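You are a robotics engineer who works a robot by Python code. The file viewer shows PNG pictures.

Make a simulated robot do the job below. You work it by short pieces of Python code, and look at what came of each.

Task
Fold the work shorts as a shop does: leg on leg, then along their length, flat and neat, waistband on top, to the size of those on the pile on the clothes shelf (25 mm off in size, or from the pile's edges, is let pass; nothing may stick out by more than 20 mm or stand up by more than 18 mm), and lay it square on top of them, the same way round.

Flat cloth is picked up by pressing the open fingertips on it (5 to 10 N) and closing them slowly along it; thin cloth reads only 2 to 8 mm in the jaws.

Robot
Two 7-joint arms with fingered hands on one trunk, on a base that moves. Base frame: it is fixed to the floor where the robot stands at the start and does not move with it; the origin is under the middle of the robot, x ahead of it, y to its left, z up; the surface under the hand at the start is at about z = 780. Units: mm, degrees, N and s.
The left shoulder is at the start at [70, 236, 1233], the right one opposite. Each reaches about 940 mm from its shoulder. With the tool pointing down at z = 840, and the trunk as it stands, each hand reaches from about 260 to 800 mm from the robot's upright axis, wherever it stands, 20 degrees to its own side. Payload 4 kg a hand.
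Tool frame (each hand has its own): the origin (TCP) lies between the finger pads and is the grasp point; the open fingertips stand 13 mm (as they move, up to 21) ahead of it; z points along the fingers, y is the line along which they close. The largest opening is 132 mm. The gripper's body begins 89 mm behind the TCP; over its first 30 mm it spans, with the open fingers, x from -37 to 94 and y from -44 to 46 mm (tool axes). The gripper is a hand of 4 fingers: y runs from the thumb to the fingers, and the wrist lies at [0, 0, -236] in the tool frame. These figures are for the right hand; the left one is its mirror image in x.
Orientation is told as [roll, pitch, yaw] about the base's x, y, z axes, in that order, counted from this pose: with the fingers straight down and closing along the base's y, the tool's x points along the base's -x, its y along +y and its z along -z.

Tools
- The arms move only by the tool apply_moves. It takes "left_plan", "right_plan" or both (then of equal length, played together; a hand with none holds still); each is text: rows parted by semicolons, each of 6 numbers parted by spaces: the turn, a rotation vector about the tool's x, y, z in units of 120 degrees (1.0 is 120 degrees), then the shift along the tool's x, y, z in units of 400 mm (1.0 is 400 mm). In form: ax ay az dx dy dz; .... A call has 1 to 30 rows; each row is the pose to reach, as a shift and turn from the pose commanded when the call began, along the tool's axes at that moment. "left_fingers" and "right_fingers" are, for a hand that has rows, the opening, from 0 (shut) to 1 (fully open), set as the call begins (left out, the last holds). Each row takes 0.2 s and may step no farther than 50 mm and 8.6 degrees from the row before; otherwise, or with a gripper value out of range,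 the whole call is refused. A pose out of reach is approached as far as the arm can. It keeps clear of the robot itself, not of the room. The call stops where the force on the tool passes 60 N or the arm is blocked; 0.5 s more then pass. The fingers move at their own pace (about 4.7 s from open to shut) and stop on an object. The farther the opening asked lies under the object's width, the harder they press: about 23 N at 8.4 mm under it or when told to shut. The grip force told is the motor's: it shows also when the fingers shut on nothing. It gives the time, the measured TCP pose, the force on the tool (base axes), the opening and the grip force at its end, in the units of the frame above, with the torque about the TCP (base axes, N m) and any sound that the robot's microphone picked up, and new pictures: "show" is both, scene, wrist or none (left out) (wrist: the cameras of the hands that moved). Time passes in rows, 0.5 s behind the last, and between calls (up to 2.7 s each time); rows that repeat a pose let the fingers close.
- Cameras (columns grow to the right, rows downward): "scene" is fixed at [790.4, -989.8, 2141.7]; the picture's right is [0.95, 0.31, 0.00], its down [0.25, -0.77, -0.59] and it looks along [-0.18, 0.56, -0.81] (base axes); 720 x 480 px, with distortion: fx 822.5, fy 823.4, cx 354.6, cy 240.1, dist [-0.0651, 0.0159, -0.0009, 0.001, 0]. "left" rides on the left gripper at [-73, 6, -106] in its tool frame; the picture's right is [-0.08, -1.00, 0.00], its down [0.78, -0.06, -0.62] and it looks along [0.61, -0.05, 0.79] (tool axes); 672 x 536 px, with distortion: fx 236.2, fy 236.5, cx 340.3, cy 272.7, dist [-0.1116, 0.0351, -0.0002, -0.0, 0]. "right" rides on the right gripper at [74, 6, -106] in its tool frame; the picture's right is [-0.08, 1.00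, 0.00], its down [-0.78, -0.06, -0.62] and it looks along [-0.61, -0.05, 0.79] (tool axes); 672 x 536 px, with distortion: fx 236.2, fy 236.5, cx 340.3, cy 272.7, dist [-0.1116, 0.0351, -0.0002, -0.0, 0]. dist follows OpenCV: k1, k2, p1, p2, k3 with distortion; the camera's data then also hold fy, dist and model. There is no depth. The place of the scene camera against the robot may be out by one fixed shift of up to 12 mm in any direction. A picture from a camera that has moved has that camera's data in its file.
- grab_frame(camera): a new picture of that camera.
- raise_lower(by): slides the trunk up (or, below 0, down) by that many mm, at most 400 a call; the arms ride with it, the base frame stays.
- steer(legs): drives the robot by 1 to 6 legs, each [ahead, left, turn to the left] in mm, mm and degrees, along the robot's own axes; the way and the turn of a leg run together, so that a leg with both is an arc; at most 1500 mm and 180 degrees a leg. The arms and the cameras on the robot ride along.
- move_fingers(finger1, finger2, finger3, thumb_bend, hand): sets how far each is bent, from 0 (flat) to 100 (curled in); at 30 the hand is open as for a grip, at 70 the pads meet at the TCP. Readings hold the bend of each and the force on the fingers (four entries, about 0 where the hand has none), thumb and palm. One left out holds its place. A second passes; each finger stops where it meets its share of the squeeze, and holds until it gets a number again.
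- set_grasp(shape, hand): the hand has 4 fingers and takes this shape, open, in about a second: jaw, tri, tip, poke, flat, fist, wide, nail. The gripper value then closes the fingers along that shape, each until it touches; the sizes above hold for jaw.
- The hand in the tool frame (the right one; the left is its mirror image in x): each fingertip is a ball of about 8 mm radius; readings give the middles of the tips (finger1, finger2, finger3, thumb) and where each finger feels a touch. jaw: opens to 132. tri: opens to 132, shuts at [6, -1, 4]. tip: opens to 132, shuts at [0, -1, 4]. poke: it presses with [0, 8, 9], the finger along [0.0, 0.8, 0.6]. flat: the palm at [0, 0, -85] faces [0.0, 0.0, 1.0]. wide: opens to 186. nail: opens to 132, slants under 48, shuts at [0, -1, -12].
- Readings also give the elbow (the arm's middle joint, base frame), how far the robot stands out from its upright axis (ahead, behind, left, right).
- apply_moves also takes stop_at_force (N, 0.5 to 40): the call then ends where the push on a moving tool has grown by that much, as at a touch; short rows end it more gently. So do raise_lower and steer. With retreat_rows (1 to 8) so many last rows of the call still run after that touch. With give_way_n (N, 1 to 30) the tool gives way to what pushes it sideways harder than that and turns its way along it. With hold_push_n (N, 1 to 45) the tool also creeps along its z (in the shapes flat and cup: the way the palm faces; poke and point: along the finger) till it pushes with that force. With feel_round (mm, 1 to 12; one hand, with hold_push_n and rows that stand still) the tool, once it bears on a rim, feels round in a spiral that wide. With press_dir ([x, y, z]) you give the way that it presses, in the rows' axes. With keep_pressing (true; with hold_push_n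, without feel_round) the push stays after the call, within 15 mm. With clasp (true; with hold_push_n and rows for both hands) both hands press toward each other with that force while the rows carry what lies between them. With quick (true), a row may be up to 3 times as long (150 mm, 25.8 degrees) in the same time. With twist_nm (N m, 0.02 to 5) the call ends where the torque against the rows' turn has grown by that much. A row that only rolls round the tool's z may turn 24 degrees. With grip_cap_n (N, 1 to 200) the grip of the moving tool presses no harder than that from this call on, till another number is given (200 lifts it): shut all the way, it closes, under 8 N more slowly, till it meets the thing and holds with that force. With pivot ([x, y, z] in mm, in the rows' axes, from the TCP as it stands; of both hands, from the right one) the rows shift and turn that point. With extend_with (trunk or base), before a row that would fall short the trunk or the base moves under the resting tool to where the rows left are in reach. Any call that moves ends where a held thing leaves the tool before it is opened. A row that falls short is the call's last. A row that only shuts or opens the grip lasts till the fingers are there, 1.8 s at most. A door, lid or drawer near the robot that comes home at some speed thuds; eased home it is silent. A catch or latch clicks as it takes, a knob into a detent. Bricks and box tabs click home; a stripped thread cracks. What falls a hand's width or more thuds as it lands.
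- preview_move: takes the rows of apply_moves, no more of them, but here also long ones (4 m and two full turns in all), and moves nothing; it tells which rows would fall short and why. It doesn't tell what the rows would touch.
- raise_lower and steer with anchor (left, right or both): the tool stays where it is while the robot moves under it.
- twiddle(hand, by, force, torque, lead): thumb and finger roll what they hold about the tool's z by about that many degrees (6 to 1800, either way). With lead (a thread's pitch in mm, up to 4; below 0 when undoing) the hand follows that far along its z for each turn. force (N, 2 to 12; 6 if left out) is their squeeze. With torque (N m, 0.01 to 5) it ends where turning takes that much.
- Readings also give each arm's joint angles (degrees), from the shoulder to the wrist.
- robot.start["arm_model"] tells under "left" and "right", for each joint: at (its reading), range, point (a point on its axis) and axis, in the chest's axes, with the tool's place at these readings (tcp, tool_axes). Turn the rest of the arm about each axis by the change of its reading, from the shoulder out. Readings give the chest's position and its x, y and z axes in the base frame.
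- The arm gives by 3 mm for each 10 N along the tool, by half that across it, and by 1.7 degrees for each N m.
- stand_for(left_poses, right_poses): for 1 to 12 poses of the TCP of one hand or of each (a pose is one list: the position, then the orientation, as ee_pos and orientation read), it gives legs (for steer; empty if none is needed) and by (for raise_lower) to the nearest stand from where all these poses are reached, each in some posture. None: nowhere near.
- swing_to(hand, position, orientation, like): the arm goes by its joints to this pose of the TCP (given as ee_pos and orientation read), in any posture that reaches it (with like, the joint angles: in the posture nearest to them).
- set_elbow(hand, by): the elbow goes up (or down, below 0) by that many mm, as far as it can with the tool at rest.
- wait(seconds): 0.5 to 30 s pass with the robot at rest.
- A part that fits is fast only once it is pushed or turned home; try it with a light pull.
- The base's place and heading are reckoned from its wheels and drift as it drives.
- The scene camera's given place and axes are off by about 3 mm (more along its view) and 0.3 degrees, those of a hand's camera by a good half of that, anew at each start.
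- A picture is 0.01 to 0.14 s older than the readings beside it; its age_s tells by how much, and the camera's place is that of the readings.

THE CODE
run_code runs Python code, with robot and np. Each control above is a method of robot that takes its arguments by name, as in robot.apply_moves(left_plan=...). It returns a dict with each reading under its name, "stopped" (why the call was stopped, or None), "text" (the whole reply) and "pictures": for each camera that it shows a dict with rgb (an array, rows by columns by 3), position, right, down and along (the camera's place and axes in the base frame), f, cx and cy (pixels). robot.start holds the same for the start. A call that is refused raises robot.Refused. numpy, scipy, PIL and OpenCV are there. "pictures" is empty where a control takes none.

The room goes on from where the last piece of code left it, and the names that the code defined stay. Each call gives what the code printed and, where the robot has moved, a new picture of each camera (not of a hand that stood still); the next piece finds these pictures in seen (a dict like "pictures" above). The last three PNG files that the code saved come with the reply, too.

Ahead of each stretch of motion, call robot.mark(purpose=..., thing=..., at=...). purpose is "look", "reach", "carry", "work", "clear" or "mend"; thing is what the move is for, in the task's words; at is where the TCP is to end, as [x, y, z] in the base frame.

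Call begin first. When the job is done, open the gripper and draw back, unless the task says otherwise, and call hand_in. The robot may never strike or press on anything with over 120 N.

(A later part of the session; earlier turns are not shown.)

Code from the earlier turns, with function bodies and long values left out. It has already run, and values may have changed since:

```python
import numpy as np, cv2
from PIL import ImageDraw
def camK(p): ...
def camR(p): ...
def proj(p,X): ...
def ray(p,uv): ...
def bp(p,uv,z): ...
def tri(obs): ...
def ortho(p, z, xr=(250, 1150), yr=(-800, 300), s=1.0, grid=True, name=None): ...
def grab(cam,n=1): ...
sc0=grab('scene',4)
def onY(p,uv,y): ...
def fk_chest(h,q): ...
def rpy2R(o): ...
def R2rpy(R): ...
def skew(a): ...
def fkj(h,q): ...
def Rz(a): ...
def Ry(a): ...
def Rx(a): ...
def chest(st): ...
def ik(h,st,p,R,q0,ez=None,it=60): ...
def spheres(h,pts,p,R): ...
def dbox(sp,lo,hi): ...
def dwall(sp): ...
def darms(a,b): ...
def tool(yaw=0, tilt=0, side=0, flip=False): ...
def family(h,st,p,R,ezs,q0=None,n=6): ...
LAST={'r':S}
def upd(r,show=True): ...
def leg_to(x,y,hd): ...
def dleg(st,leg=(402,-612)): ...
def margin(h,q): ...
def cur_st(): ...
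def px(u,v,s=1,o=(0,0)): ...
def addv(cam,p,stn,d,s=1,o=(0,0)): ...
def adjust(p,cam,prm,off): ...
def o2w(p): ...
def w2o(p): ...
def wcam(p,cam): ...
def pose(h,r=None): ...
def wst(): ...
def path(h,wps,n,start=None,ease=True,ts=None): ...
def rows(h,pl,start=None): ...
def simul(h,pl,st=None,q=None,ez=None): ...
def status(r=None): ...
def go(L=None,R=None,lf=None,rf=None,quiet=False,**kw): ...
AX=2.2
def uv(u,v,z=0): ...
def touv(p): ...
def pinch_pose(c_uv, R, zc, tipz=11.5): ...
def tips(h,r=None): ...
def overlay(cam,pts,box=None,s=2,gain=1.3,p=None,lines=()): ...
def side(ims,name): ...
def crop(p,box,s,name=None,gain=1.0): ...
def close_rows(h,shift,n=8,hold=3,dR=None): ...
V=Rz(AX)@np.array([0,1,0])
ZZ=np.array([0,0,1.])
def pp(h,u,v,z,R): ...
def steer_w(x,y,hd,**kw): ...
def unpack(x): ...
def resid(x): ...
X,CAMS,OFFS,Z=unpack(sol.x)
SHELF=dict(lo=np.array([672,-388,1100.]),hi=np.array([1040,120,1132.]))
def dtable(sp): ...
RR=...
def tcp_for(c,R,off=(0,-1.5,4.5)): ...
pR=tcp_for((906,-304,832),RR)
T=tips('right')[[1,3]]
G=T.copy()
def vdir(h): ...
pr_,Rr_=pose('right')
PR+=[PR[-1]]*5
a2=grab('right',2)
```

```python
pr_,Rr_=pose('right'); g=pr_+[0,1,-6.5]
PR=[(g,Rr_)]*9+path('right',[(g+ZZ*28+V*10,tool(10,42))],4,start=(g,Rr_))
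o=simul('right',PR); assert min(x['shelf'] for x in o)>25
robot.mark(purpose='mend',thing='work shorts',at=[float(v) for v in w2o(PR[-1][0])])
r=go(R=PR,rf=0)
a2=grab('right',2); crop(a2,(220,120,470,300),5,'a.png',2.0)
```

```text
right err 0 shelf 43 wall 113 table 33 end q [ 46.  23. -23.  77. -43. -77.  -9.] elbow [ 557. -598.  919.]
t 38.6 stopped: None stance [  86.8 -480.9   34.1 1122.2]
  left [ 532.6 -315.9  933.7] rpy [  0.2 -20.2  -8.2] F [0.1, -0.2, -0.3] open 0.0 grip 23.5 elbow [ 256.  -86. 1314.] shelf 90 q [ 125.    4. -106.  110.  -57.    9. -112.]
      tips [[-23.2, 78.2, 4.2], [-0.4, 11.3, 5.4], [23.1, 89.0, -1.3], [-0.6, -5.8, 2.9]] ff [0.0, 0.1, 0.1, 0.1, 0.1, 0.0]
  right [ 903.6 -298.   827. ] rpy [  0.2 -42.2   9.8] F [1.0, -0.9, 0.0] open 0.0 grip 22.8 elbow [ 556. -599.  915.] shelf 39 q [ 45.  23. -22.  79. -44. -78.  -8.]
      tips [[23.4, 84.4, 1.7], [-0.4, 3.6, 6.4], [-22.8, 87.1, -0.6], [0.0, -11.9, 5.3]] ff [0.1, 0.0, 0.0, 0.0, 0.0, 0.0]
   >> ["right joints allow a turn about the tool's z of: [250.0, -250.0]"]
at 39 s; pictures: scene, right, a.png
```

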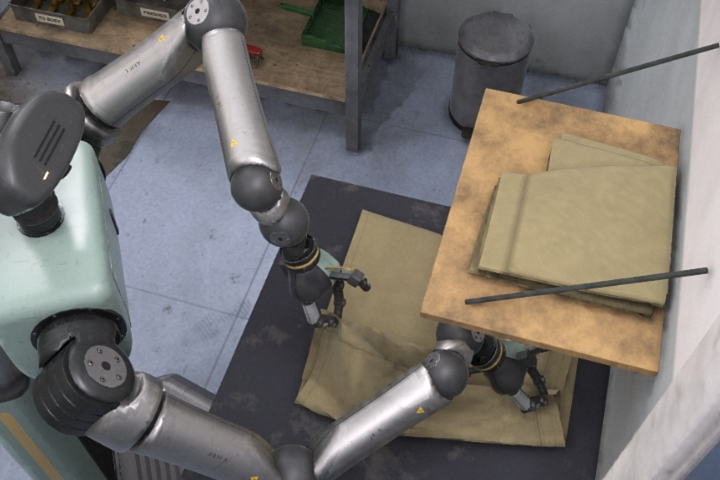

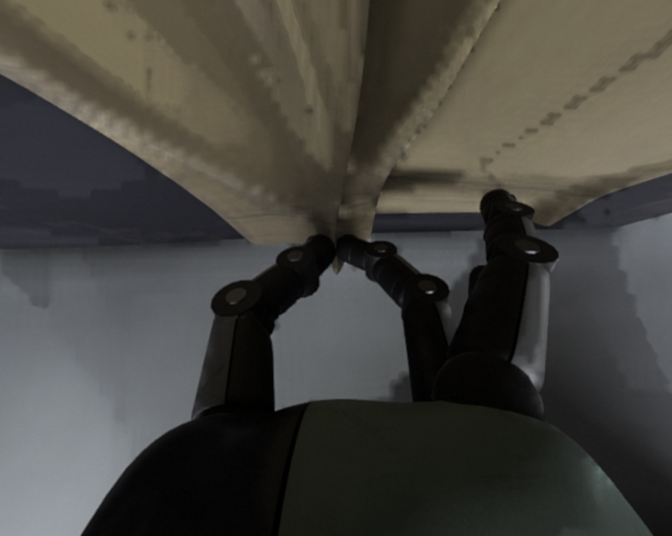

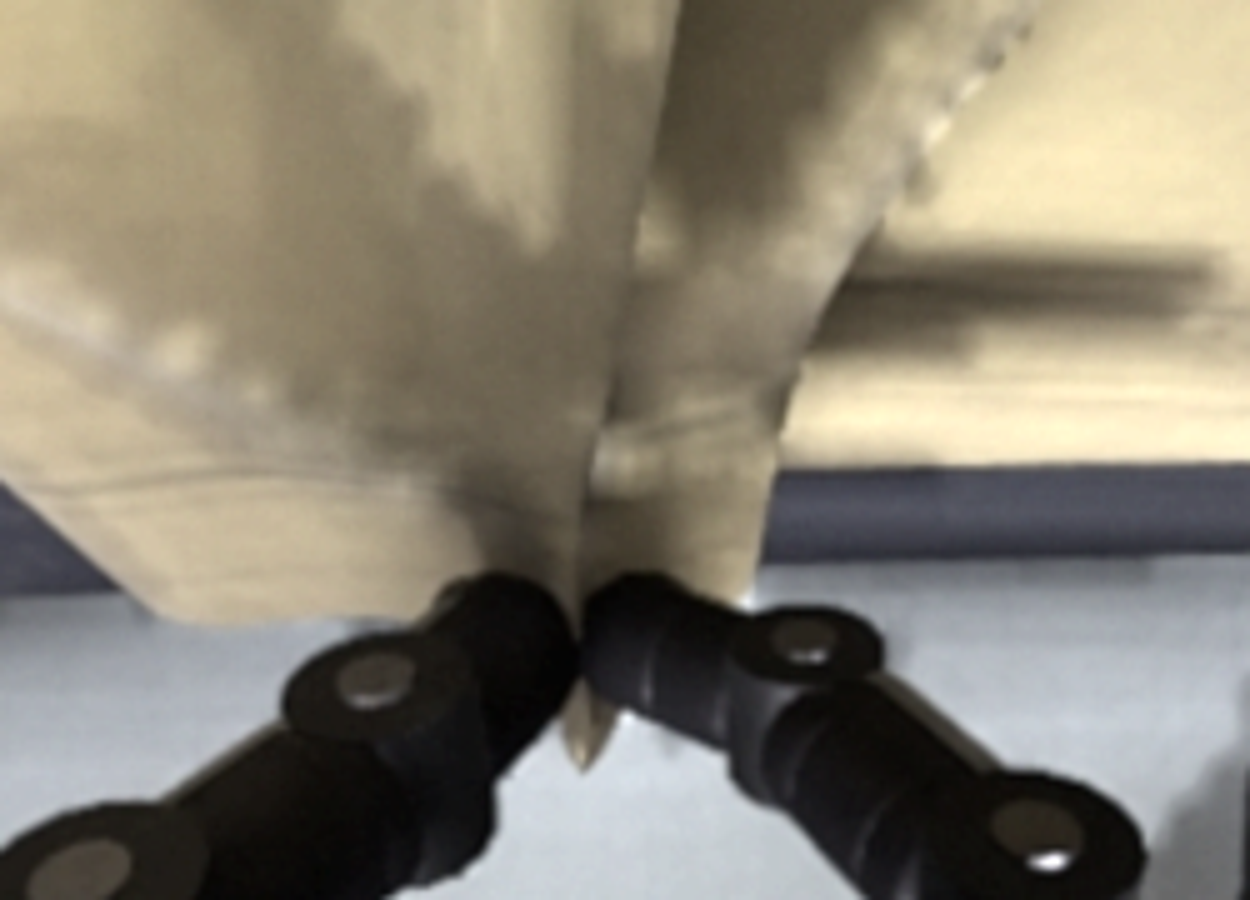

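```python
PINR=np.array([0,-4,6.])
wR=pp('right',446,15,852,tool(14+AX,52)); wL=pp('left',42,55,945,tool(4+AX,20))
PR=path('right',[wR],7); PL=path('left',[wL],7)
o=simul('right',PR); ol=simul('left',PL); print([round(dbox(o[-1]['sp']+np.r_[V*d,0],**SHELF)) for d in (0,60,120)],[round(dbox(ol[-1]['sp']+np.r_[V*d,0],**SHELF)) for d in (0,60,120)])
assert min(x['shelf'] for x in o)>25
robot.mark(purpose='work',thing='work shorts',at=[float(v) for v in w2o(wR[0]+V*120)])
r=go(PL,PR)
assert not r['stopped']
s=wst(); t=np.array([s[0],s[1],0])+V*120
r=steer_w(t[0],t[1],s[2])
print(touv(pose('left')[0]),touv(pose('right')[0]))
```

```text
right err 0 shelf 39 wall 100 table 57 end q [ 53.  28. -40.  75. -30. -65. -12.] elbow [ 579. -607.  952.]
left err 0 shelf 89 wall 435 table 176 end q [ 126.   12. -109.  110.  -61.   10. -107.] elbow [ 226.  -51. 1317.]
[40, 40, 40] [89, 92, 94]
t 41.3 stopped: None stance [  86.8 -480.9   34.1 1122.2]
  left [ 528.8 -232.3  948.6] rpy [ -0.  -19.8   5.9] F [0.6, -0.2, -0.7] open 0.0 grip 22.7 elbow [ 224.  -50. 1318.] shelf 89 q [ 126.   12. -108.  111.  -61.   10. -107.]
      tips [[-23.2, 78.2, 4.2], [-0.4, 11.3, 5.4], [23.1, 89.0, -1.3], [-0.6, -5.8, 2.9]] ff [0.0, 0.0, 0.0, 0.0, 0.1, 0.0]
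  right [ 929.4 -252.   855.3] rpy [  0.3 -51.9  16.4] F [0.9, -0.9, 0.1] open 0.0 grip 23.0 elbow [ 579. -610.  948.] shelf 36 q [ 52.  28. -38.  77. -30. -65. -12.]
      tips [[22.7, 77.5, 2.8], [-0.4, 3.6, 6.4], [-22.9, 79.7, 3.0], [0.0, -11.9, 5.3]] ff [0.1, 0.1, 0.0, 0.0, 0.0, 0.0]
   >> ["left joints allow a turn about the tool's z of: [70.0, -280.0]", "right joints allow a turn about the tool's z of: [230.0, -250.0]"]
t 43.2 stopped: None stance [  86.4 -361.8   34.5 1122.1]
  left [ 522.8 -112.   948.9] rpy [  0.  -19.8   6.1] F [0.4, -0.1, -0.6] open 0.0 grip 22.8 elbow [ 218.   70. 1318.] shelf 95 q [ 126.   12. -108.  111.  -61.   10. -107.]
      tips [[-23.2, 78.2, 4.2], [-0.4, 11.3, 5.4], [23.1, 89.0, -1.3], [-0.6, -5.8, 2.9]] ff [0.0, 0.1, 0.0, 0.0, 0.1, 0.1]
  right [ 923.6 -130.9  855. ] rpy [  0.  -51.9  16.3] F [1.3, -0.9, -0.2] open 0.0 grip 22.8 elbow [ 574. -488.  949.] shelf 36 q [ 52.  28. -39.  77. -30. -66. -12.]
      tips [[22.7, 77.5, 2.8], [-0.4, 3.6, 6.4], [-22.9, 79.7, 3.0], [0.0, -11.9, 5.3]] ff [0.0, 0.0, 0.1, 0.0, 0.0, 0.1]
[ 39.  173.  948.9] [438.8 138.6 855. ]
at 43 s; pictures: scene, right, left
```

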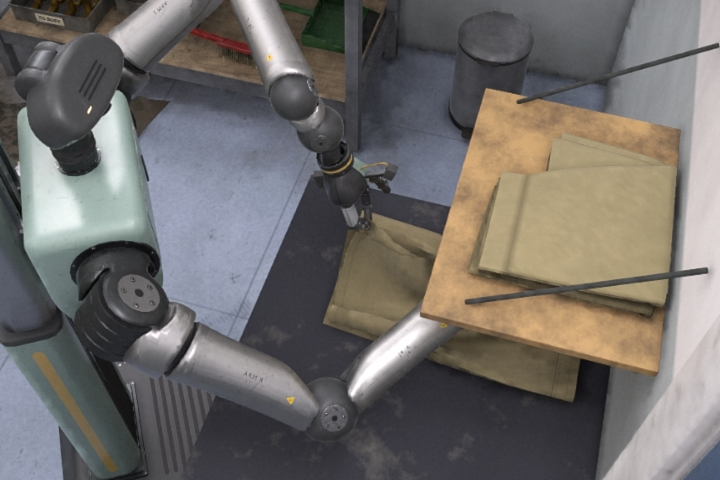

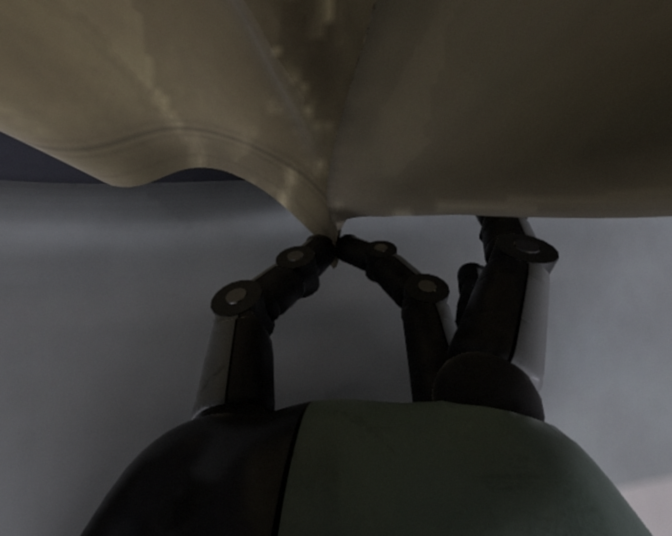

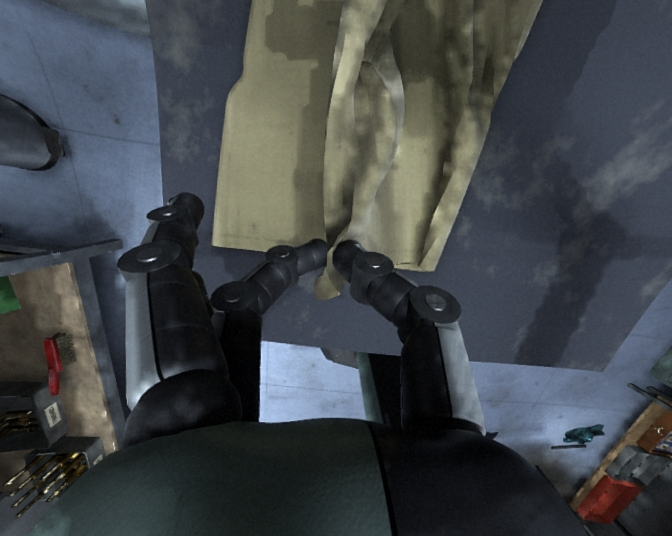

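```python
b=grab('left',2); sc=grab('scene',2)
TAB=[X(n) for n in 'ABCDA']
def outline(sgn=1,z=783): return [uv(u,sgn*v,z) for u,v in ((190,0),(175,18),(0,34),(0,317),(170,298),(190,284),(290,262),(370,236),(440,199),(482,200),(468,0))]
I1=overlay('left',[X('H1'),X('H2'),X('B')],(100,0,672,420),2,1.1,p=b,lines=[TAB,outline()])
I1.save('a.png')
overlay('scene',[X('H1'),X('H2')],(280,160,620,440),4,1.2,p=sc,lines=[TAB,outline()]).save('b.png')
```

```text
at 43 s; pictures: a.png, b.png
```

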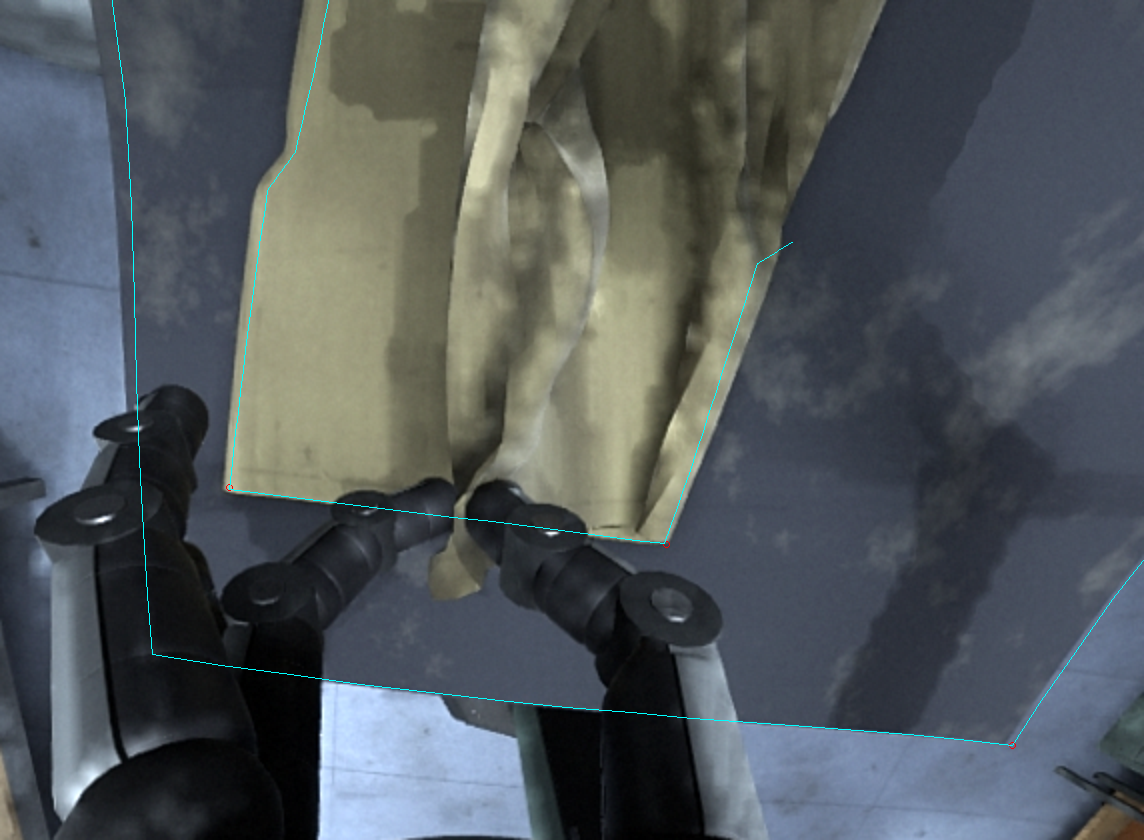

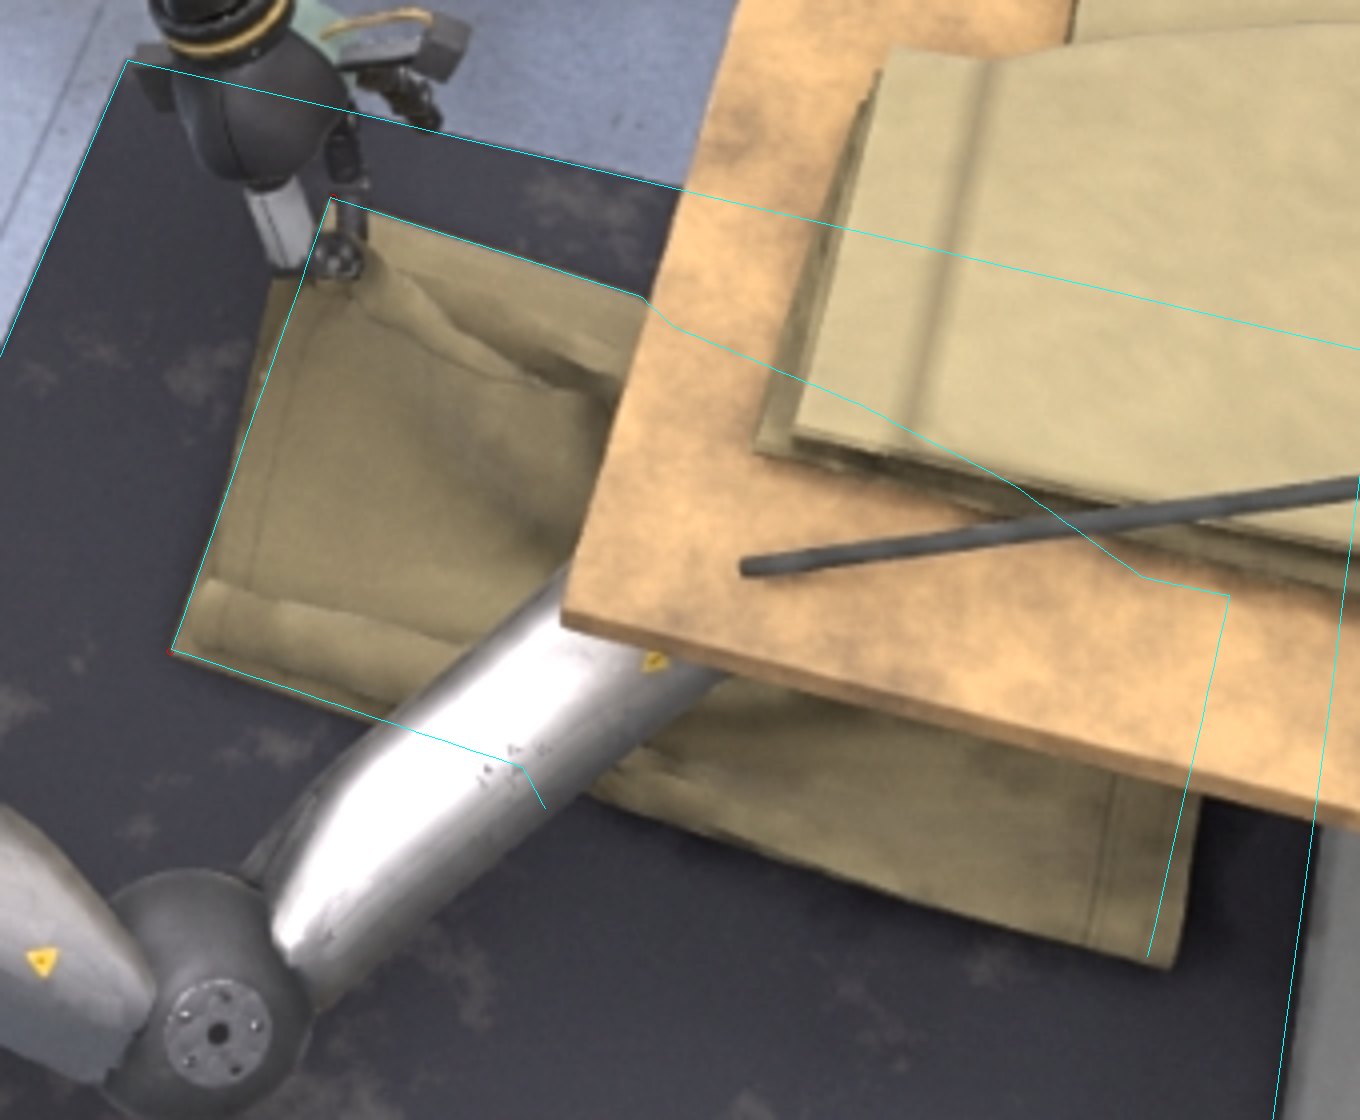

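```python
RRe=tool(8+AX,40)@Rx(-8)
if (RRe@np.array([0,100,0]))[2]<0: RRe=tool(8+AX,40)@Rx(8)
wR=[pp('right',456,172,832,tool(11+AX,47)),pp('right',464,191,799,RRe)]
wL=[pp('left',34,240,895,tool(14+AX,18)),pp('left',28,284,803,tool(22+AX,14))]
PR=path('right',wR,12); PL=path('left',wL,12)
o=simul('right',PR); ol=simul('left',PL); print('arms',min(darms(x['sp'],y['sp']) for x,y in zip(o,ol)))
print(PR[-1][0]+np.array(LAST['r']['right_fingertips'])@RRe.T)
assert min(x['shelf'] for x in o)>25 and max(x['err'] for x in o)<2
robot.mark(purpose='work',thing='work shorts',at=[float(v) for v in w2o(PR[-1][0])])
r=go(PL,PR)
```

```text
right err 0 shelf 40 wall 74 table 33 end q [ 60.  15. -34.  48. -32. -57. -16.] elbow [ 573. -402.  977.]
left err 0 shelf 97 wall 440 table 49 end q [ 112.   17. -121.  105.  -58.    1. -104.] elbow [ 234.  116. 1234.]
arms 147.49128721956873
[[906.3  -3.4 795.5]
 [945.4 -70.2 799.8]
 [940.2   5.  824.9]
 [948.5 -85.4 798.7]]
t 46.0 stopped: None stance [  86.4 -361.9   34.5 1122.5]
  left [509.3  -3.6 806.4] rpy [ -0.2 -14.2  24.2] F [3.4, -0.2, 0.0] open 0.0 grip 22.7 elbow [ 230.  115. 1235.] shelf 175 q [ 112.   17. -121.  105.  -58.    0. -104.]
      tips [[-23.2, 78.2, 4.2], [-0.4, 11.3, 5.4], [23.1, 89.0, -1.3], [-0.6, -5.8, 2.9]] ff [0.0, 0.0, 0.0, 0.1, 0.1, 0.0]
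  right [941.4 -73.1 804. ] rpy [  7.6 -40.   10.6] F [-2.7, -0.8, 0.3] open 0.0 grip 23.2 elbow [ 570. -402.  979.] shelf 47 q [ 61.  15. -34.  48. -32. -57. -16.]
      tips [[22.7, 77.5, 2.8], [-0.4, 3.6, 6.4], [-22.9, 79.7, 3.0], [0.0, -11.9, 5.3]] ff [0.0, 0.1, 0.0, 0.0, 0.1, 0.0]
   >> ["left joints allow a turn about the tool's z of: [80.0, -280.0]", "right joints allow a turn about the tool's z of: [360.0, -250.0]"]
at 46 s; pictures: scene, right, left
```

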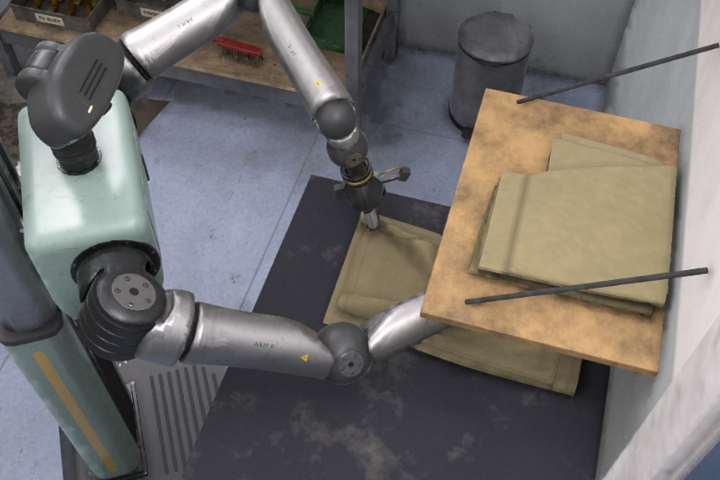

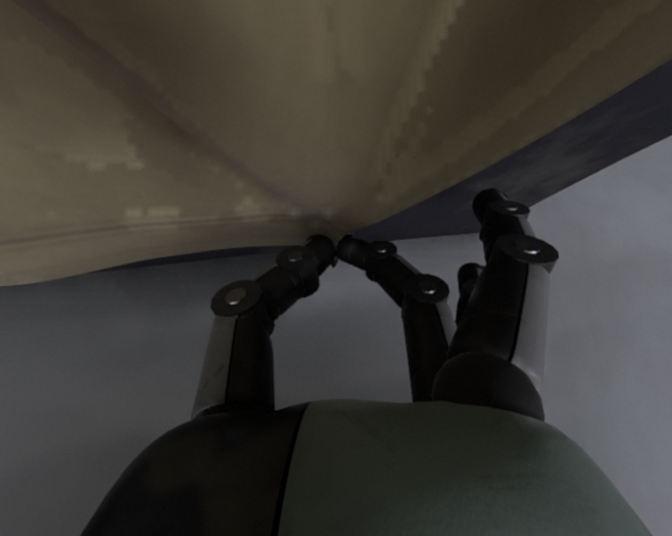

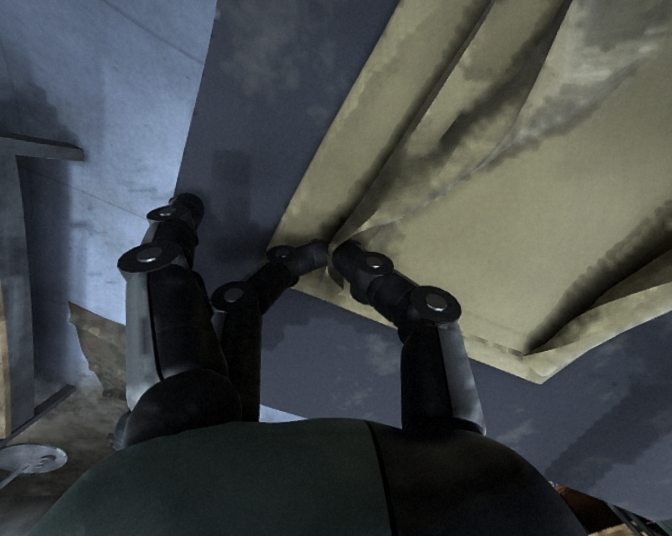

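```python
b=grab('left',3); sc=grab('scene',3); a=grab('right',2)
def ortho2(p,cam,z,xr,yr,s,gain=1.2,lines=None):
    q=wcam(p,cam); q['rgb']=np.clip(q['rgb']*float(gain),0,255).astype(np.uint8); I=ortho(q,z,xr,yr,s); Dr=ImageDraw.Draw(I)
    for ln in (lines if lines is not None else [outline()]):
        Dr.line([((yr[1]-P[1])*s,(xr[1]-P[0])*s) for P in ln],fill=(0,255,255))
    return I
side([ortho2(sc,'scene',786,(440,1020),(-330,70),1.8),ortho2(b,'left',786,(440,1020),(-330,70),1.8)],'a.png')
crop(sc,(310,190,600,410),4.5,'b.png',1.3)
```

```text
at 46 s; pictures: a.png, b.png
```

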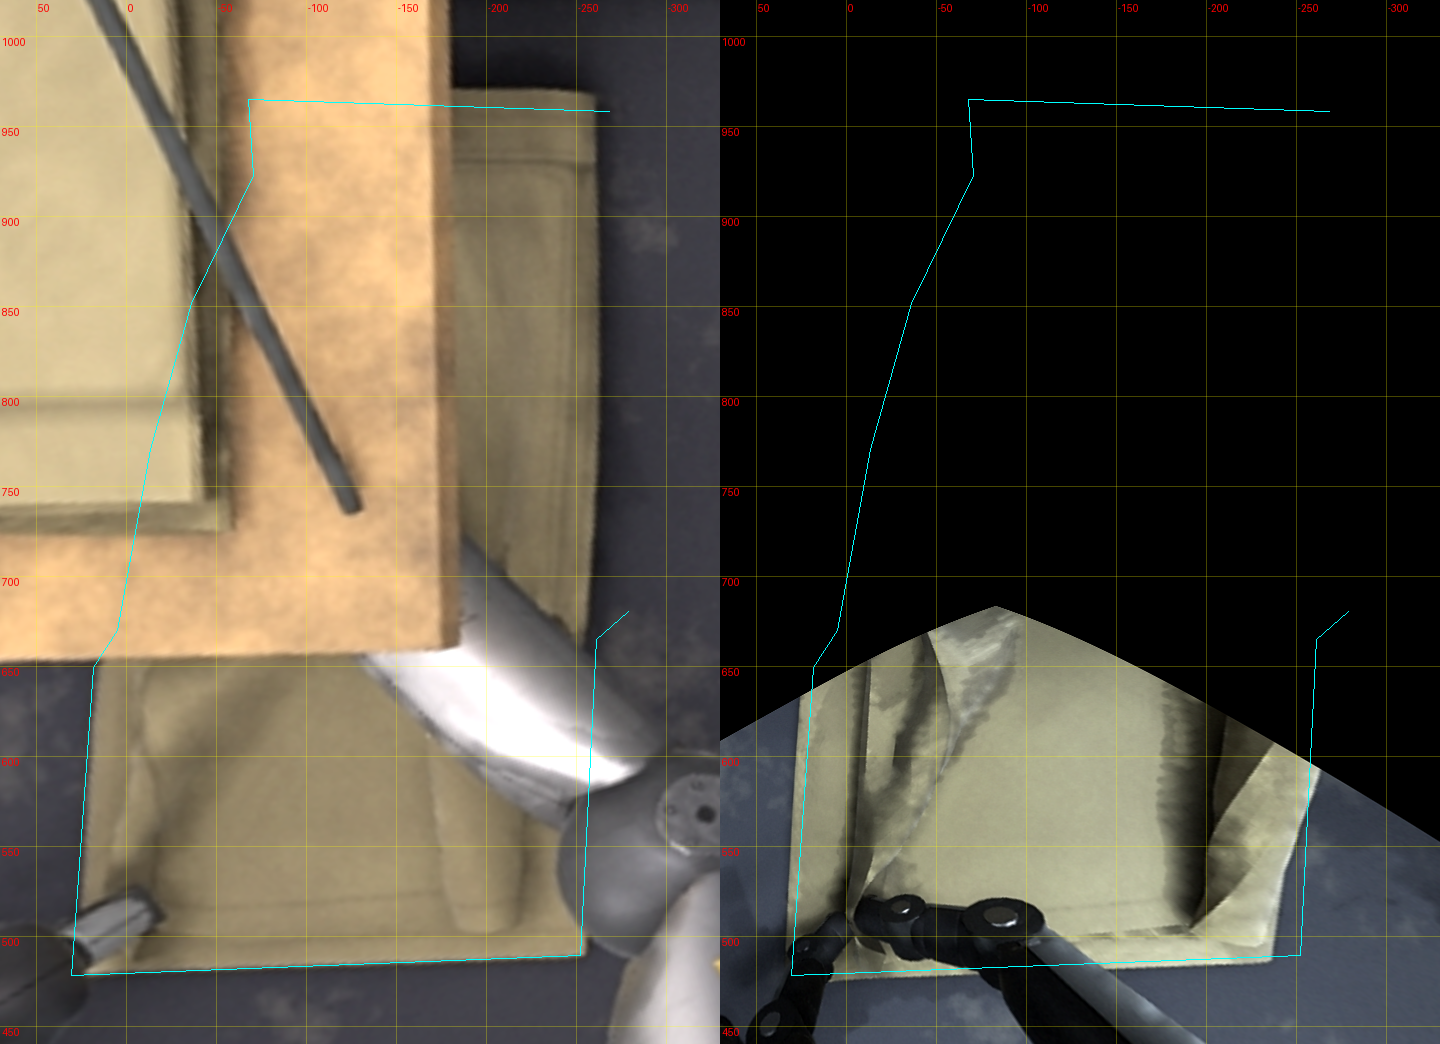

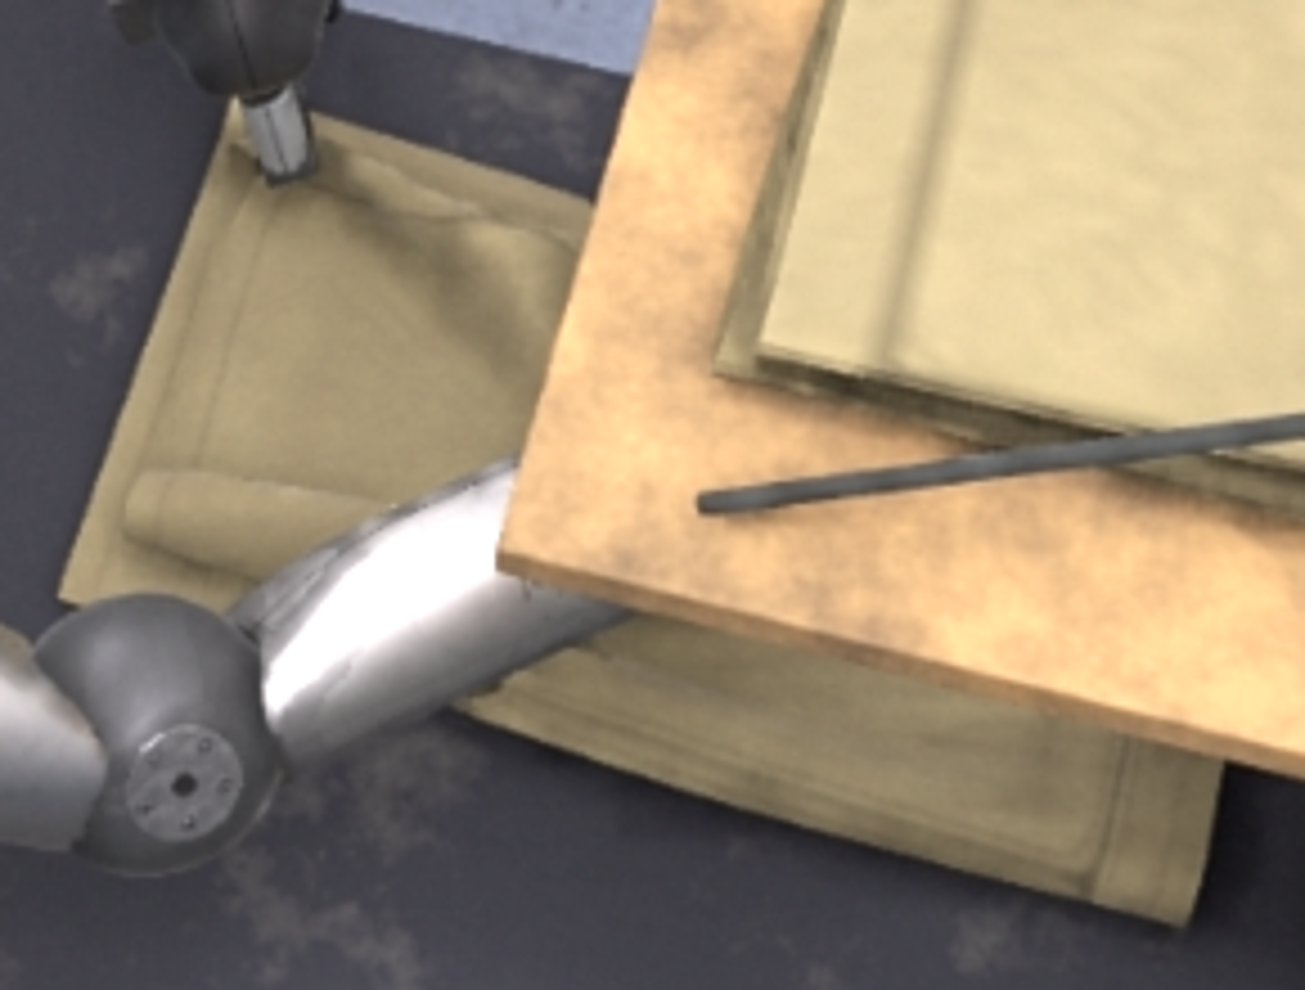

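```python
crop(b,(440,170,672,400),5,'a.png',1.5)
crop(b,(250,0,600,320),3.6,'b.png',1.4)
crop(sc,(315,270,415,335),12,'c.png',1.4)
```

```text
at 46 s; pictures: a.png, b.png, c.png
```

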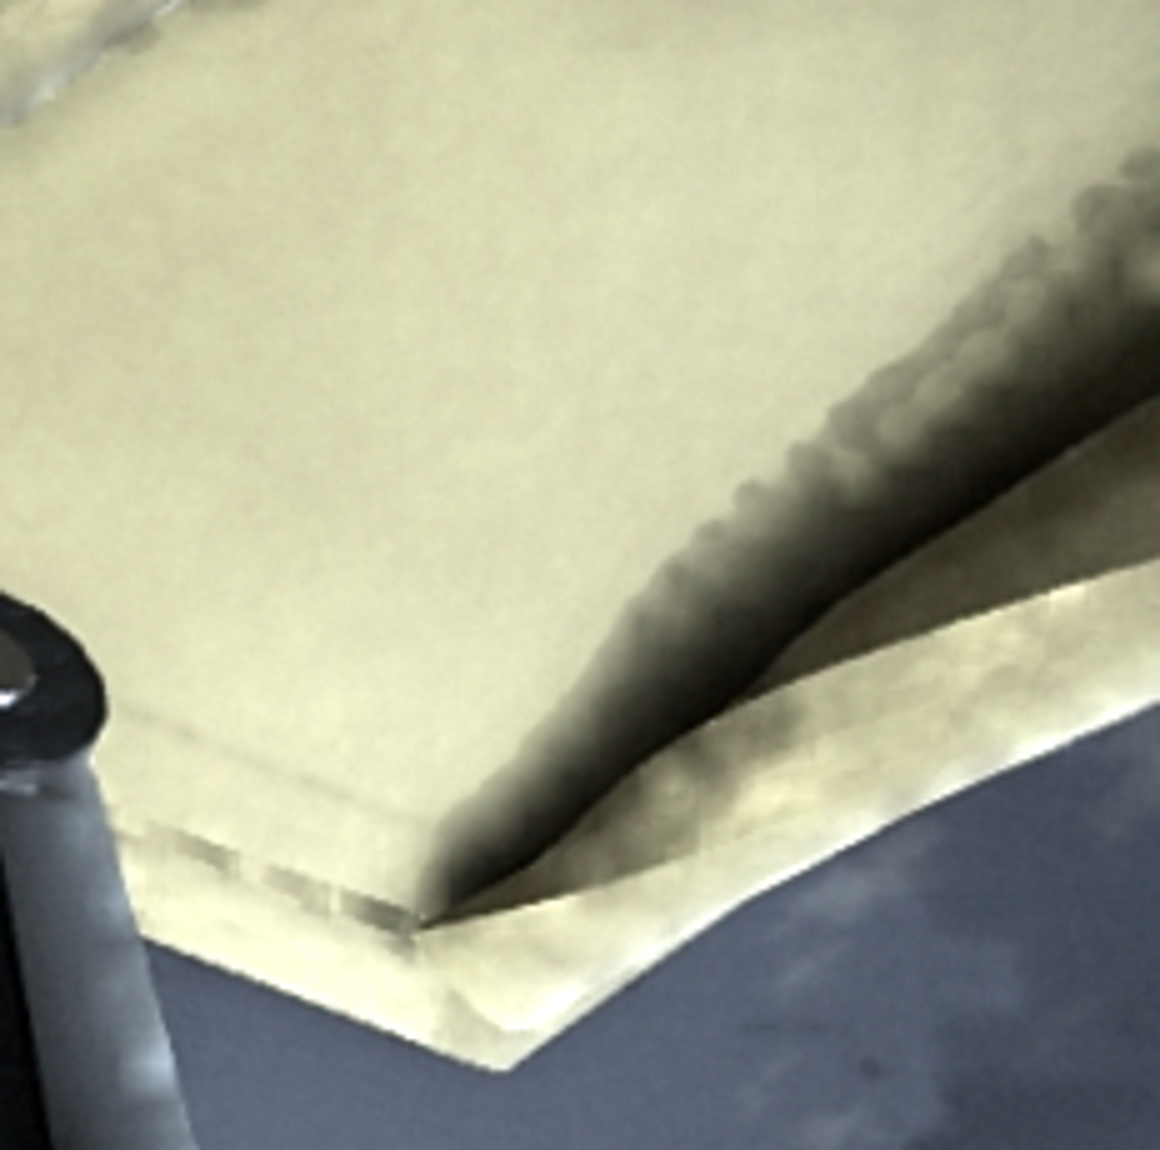

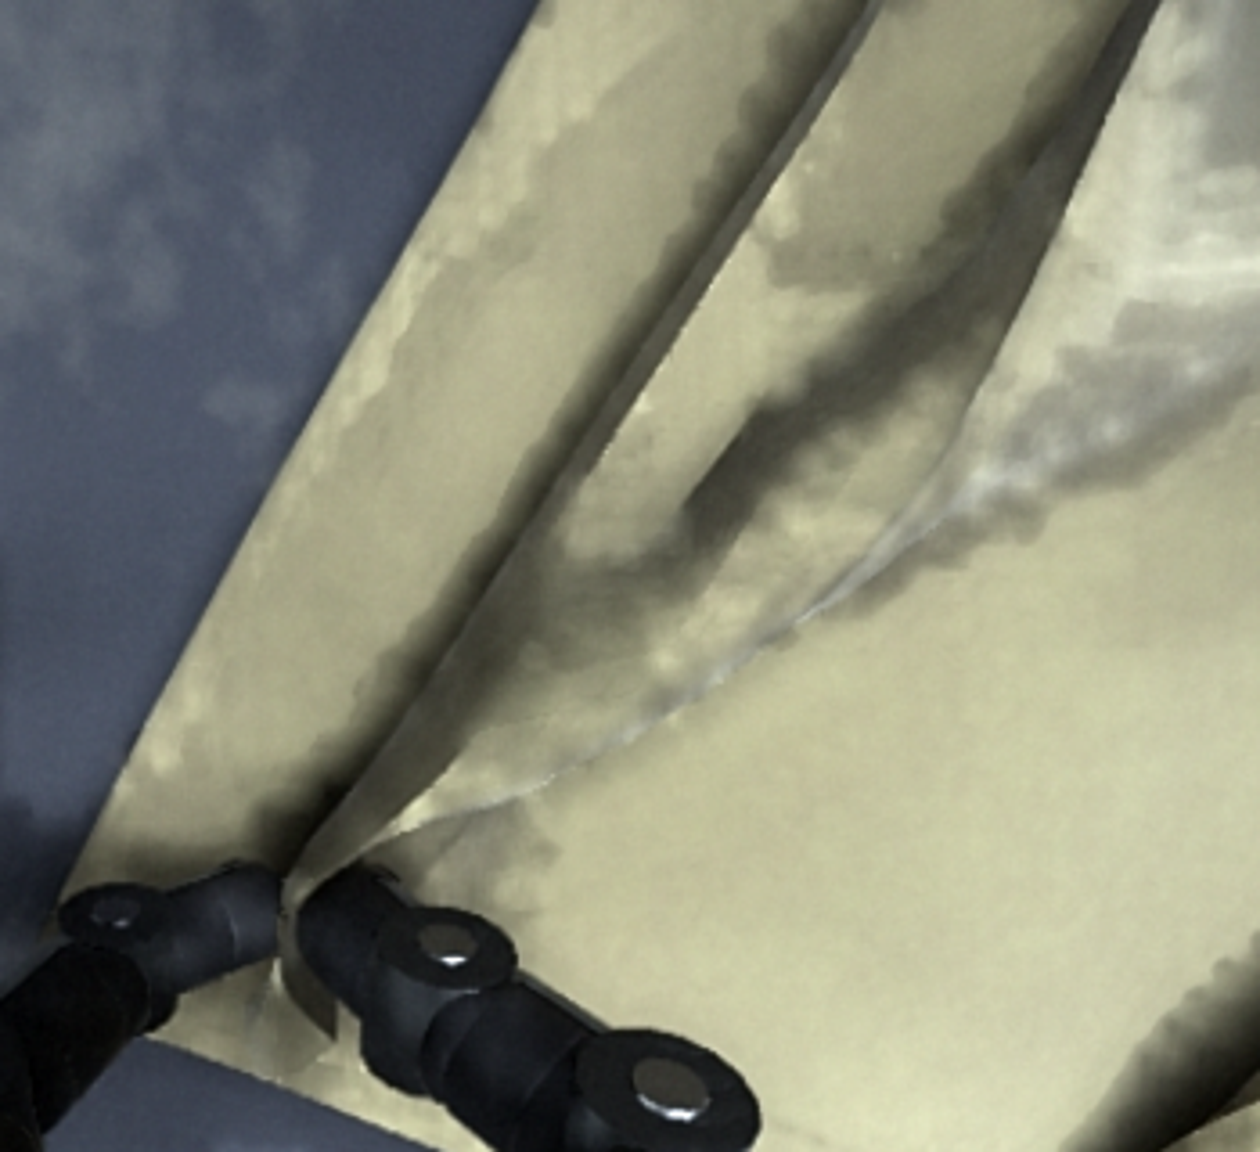

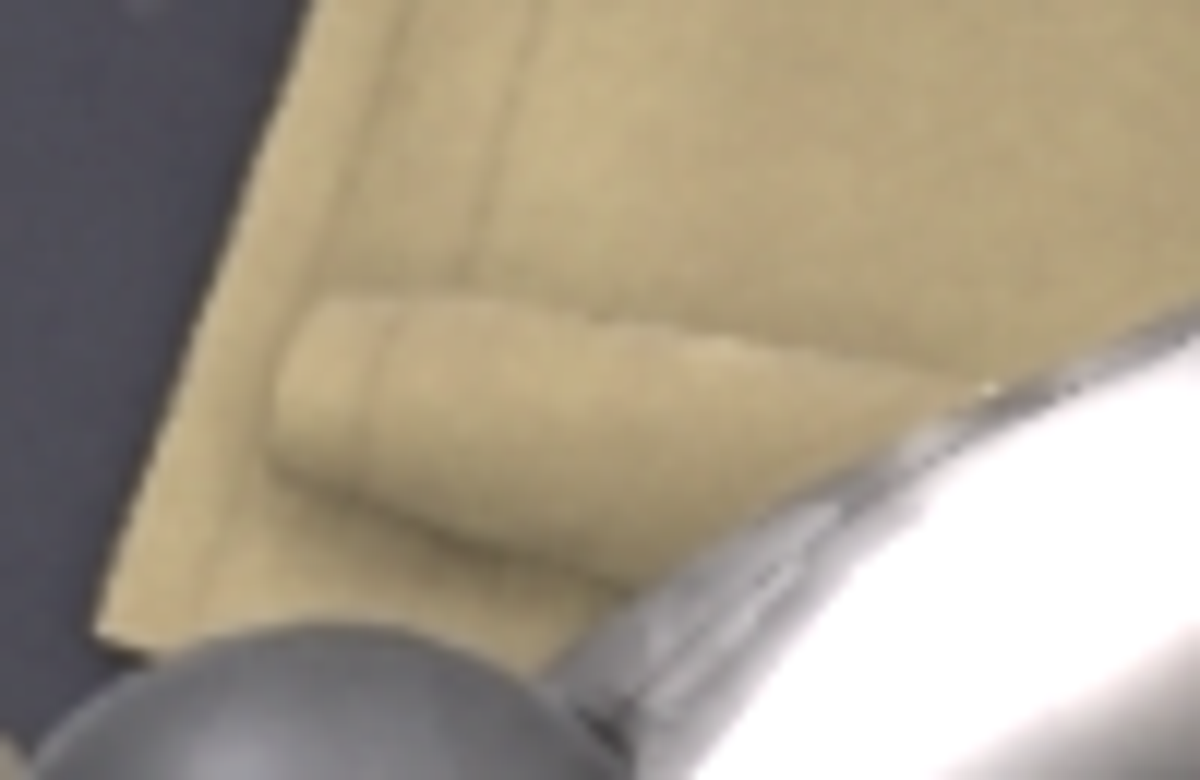

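```python
pr_,Rr_=pose('right')
g1=pr_+V*9+ZZ*4
PR=[(pr_+V*9*k/4+ZZ*k,Rr_) for k in range(1,5)]
PR+=path('right',[(g1+[-25,0,32],tool(12,44)),(np.array([790,-150,865.]),tool(14,46)),(np.array([680,-200,900.]),tool(14,36))],14,start=(g1,Rr_))
o=simul('right',PR); print([round(x['shelf']) for x in o])
pl_,Rl_=pose('left'); spL=simul('left',[(pl_,Rl_)])[0]['sp']; print('arms',min(darms(x['sp'],spL) for x in o))
assert min(x['shelf'] for x in o)>22
robot.mark(purpose='clear',thing='work shorts',at=[float(v) for v in w2o(PR[-1][0])])
r=go(R=PR,rf=26/132)
```

```text
right err 19 shelf 27 wall 75 table -10 end q [  23.   14.  -19.  124.   -3. -113.  -49.] elbow [ 455. -486.  825.]
[52, 51, 50, 49, 42, 34, 30, 27, 27, 28, 27, 34, 37, 41, 46, 51, 50, 48]
left err 0 shelf 175 wall 443 table 49 end q [ 112.   17. -121.  104.  -58.    1. -104.] elbow [ 234.  117. 1233.]
arms 127.21019573098894
t 49.2 stopped: stopped in row 1 (right hand): the arm was blocked (forearm on something outside); the commanded pose is now the measured one stance [  86.6 -361.7   34.5 1122.5]
  left [510.3  -3.8 807.1] rpy [ -0.  -14.   24.1] F [0.5, 0.0, 0.0] open 0.0 grip 23.2 elbow [ 230.  117. 1236.] shelf 174 q [ 112.   17. -121.  105.  -58.    1. -104.]
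      tips [[-23.2, 78.2, 4.2], [-0.4, 11.3, 5.4], [23.1, 89.0, -1.3], [-0.6, -5.8, 2.9]] ff [0.1, 0.0, 0.0, 0.1, 0.0, 0.1]
  right [934.6 -76.2 796.5] rpy [  5.8 -40.9  12.1] F [3.6, 5.1, 14.6] open 28.8 grip 0.1 elbow [ 599. -393. 1103.] shelf -27 q [  88.   19. -105.   47.  -46.  -19.   47.]
      tips [[22.9, 102.7, -12.8], [1.1, 22.6, 4.7], [-23.4, 102.4, -12.1], [0.9, -19.4, 0.5]] ff [0.0, 0.0, 0.0, 0.0, 0.0, 0.0]
   >> ["right joints allow a turn about the tool's z of: [310.0, -250.0]", 'the right forearm leant on something, up to 98 N', 'hardest press of base, trunk or arm so far: 97 N', 'stops so far: 1', 'stopped in row 1 (right hand): the arm was blocked (forearm on something outside); the commanded pose is now the measured one']
at 49 s; hardest press of base, trunk or arm so far: 97 N; pictures: scene, right
```

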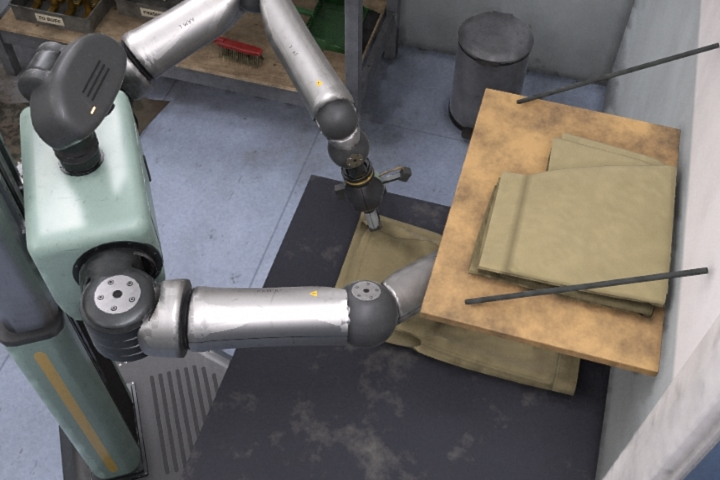

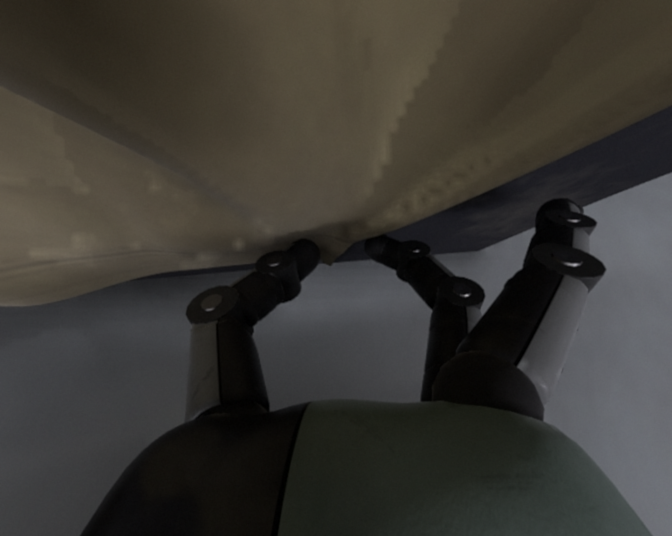

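```python
robot.mark(purpose='mend',thing='clothes shelf',at=[float(v) for v in LAST['r']['right_ee_pos']])
LAST['r']=r=robot.set_elbow(hand='right',by=-115); status(); print([l for l in r['text'].split('\n') if not l.startswith(('left_','right_'))])
sc=grab('scene',3)
d=cv2.absdiff(cv2.GaussianBlur(sc['rgb'],(0,0),1),cv2.GaussianBlur(sc0['rgb'],(0,0),1))
side([crop(sc0,(410,70,720,390),2.3),crop(sc,(410,70,720,390),2.3)],'a.png')
```

```text
t 51.4 stopped: None stance [  86.4 -361.9   34.5 1122.1]
  left [508.9  -3.7 807. ] rpy [ -0.1 -14.1  24.1] F [0.6, -0.2, -0.3] open 0.0 grip 23.4 elbow [ 230.  115. 1235.] shelf 174 q [ 112.   17. -121.  105.  -58.    1. -104.]
      tips [[-23.2, 78.2, 4.2], [-0.4, 11.3, 5.4], [23.1, 89.0, -1.3], [-0.6, -5.8, 2.9]] ff [0.0, 0.0, 0.1, 0.0, 0.0, 0.1]
  right [932.9 -76.6 798. ] rpy [  5.7 -40.9  12.4] F [1.3, -0.9, 0.7] open 25.2 grip 0.1 elbow [ 578. -414.  989.] shelf 42 q [ 63.  18. -44.  50. -38. -54.  -4.]
      tips [[22.9, 102.7, -12.8], [0.1, 21.4, 4.7], [-23.4, 102.4, -12.1], [-0.2, -19.9, 3.4]] ff [0.0, 0.1, 0.0, 0.0, 0.0, 0.0]
['time_s: 51.4', 'the right forearm leant on something, up to 60 N', 'trunk travel left (down, up): [-602.0, 338.0]', 'robot x, y, heading: [73.7, -362.4, 36.2]', 'stands out: [920.0, 290.0, 380.0, 400.0]', 'chest position: [73.7, -359.3, 1122.1]', 'chest axes: [[0.808, 0.5891, -0.0045], [-0.5891, 0.808, 0.0005], [0.0039, 0.0022, 1.0]]', 'hardest press of base, trunk or arm so far: 97 N', 'stops so far: 1']
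at 51 s; hardest press of base, trunk or arm so far: 97 N; pictures: scene, right, a.png
```

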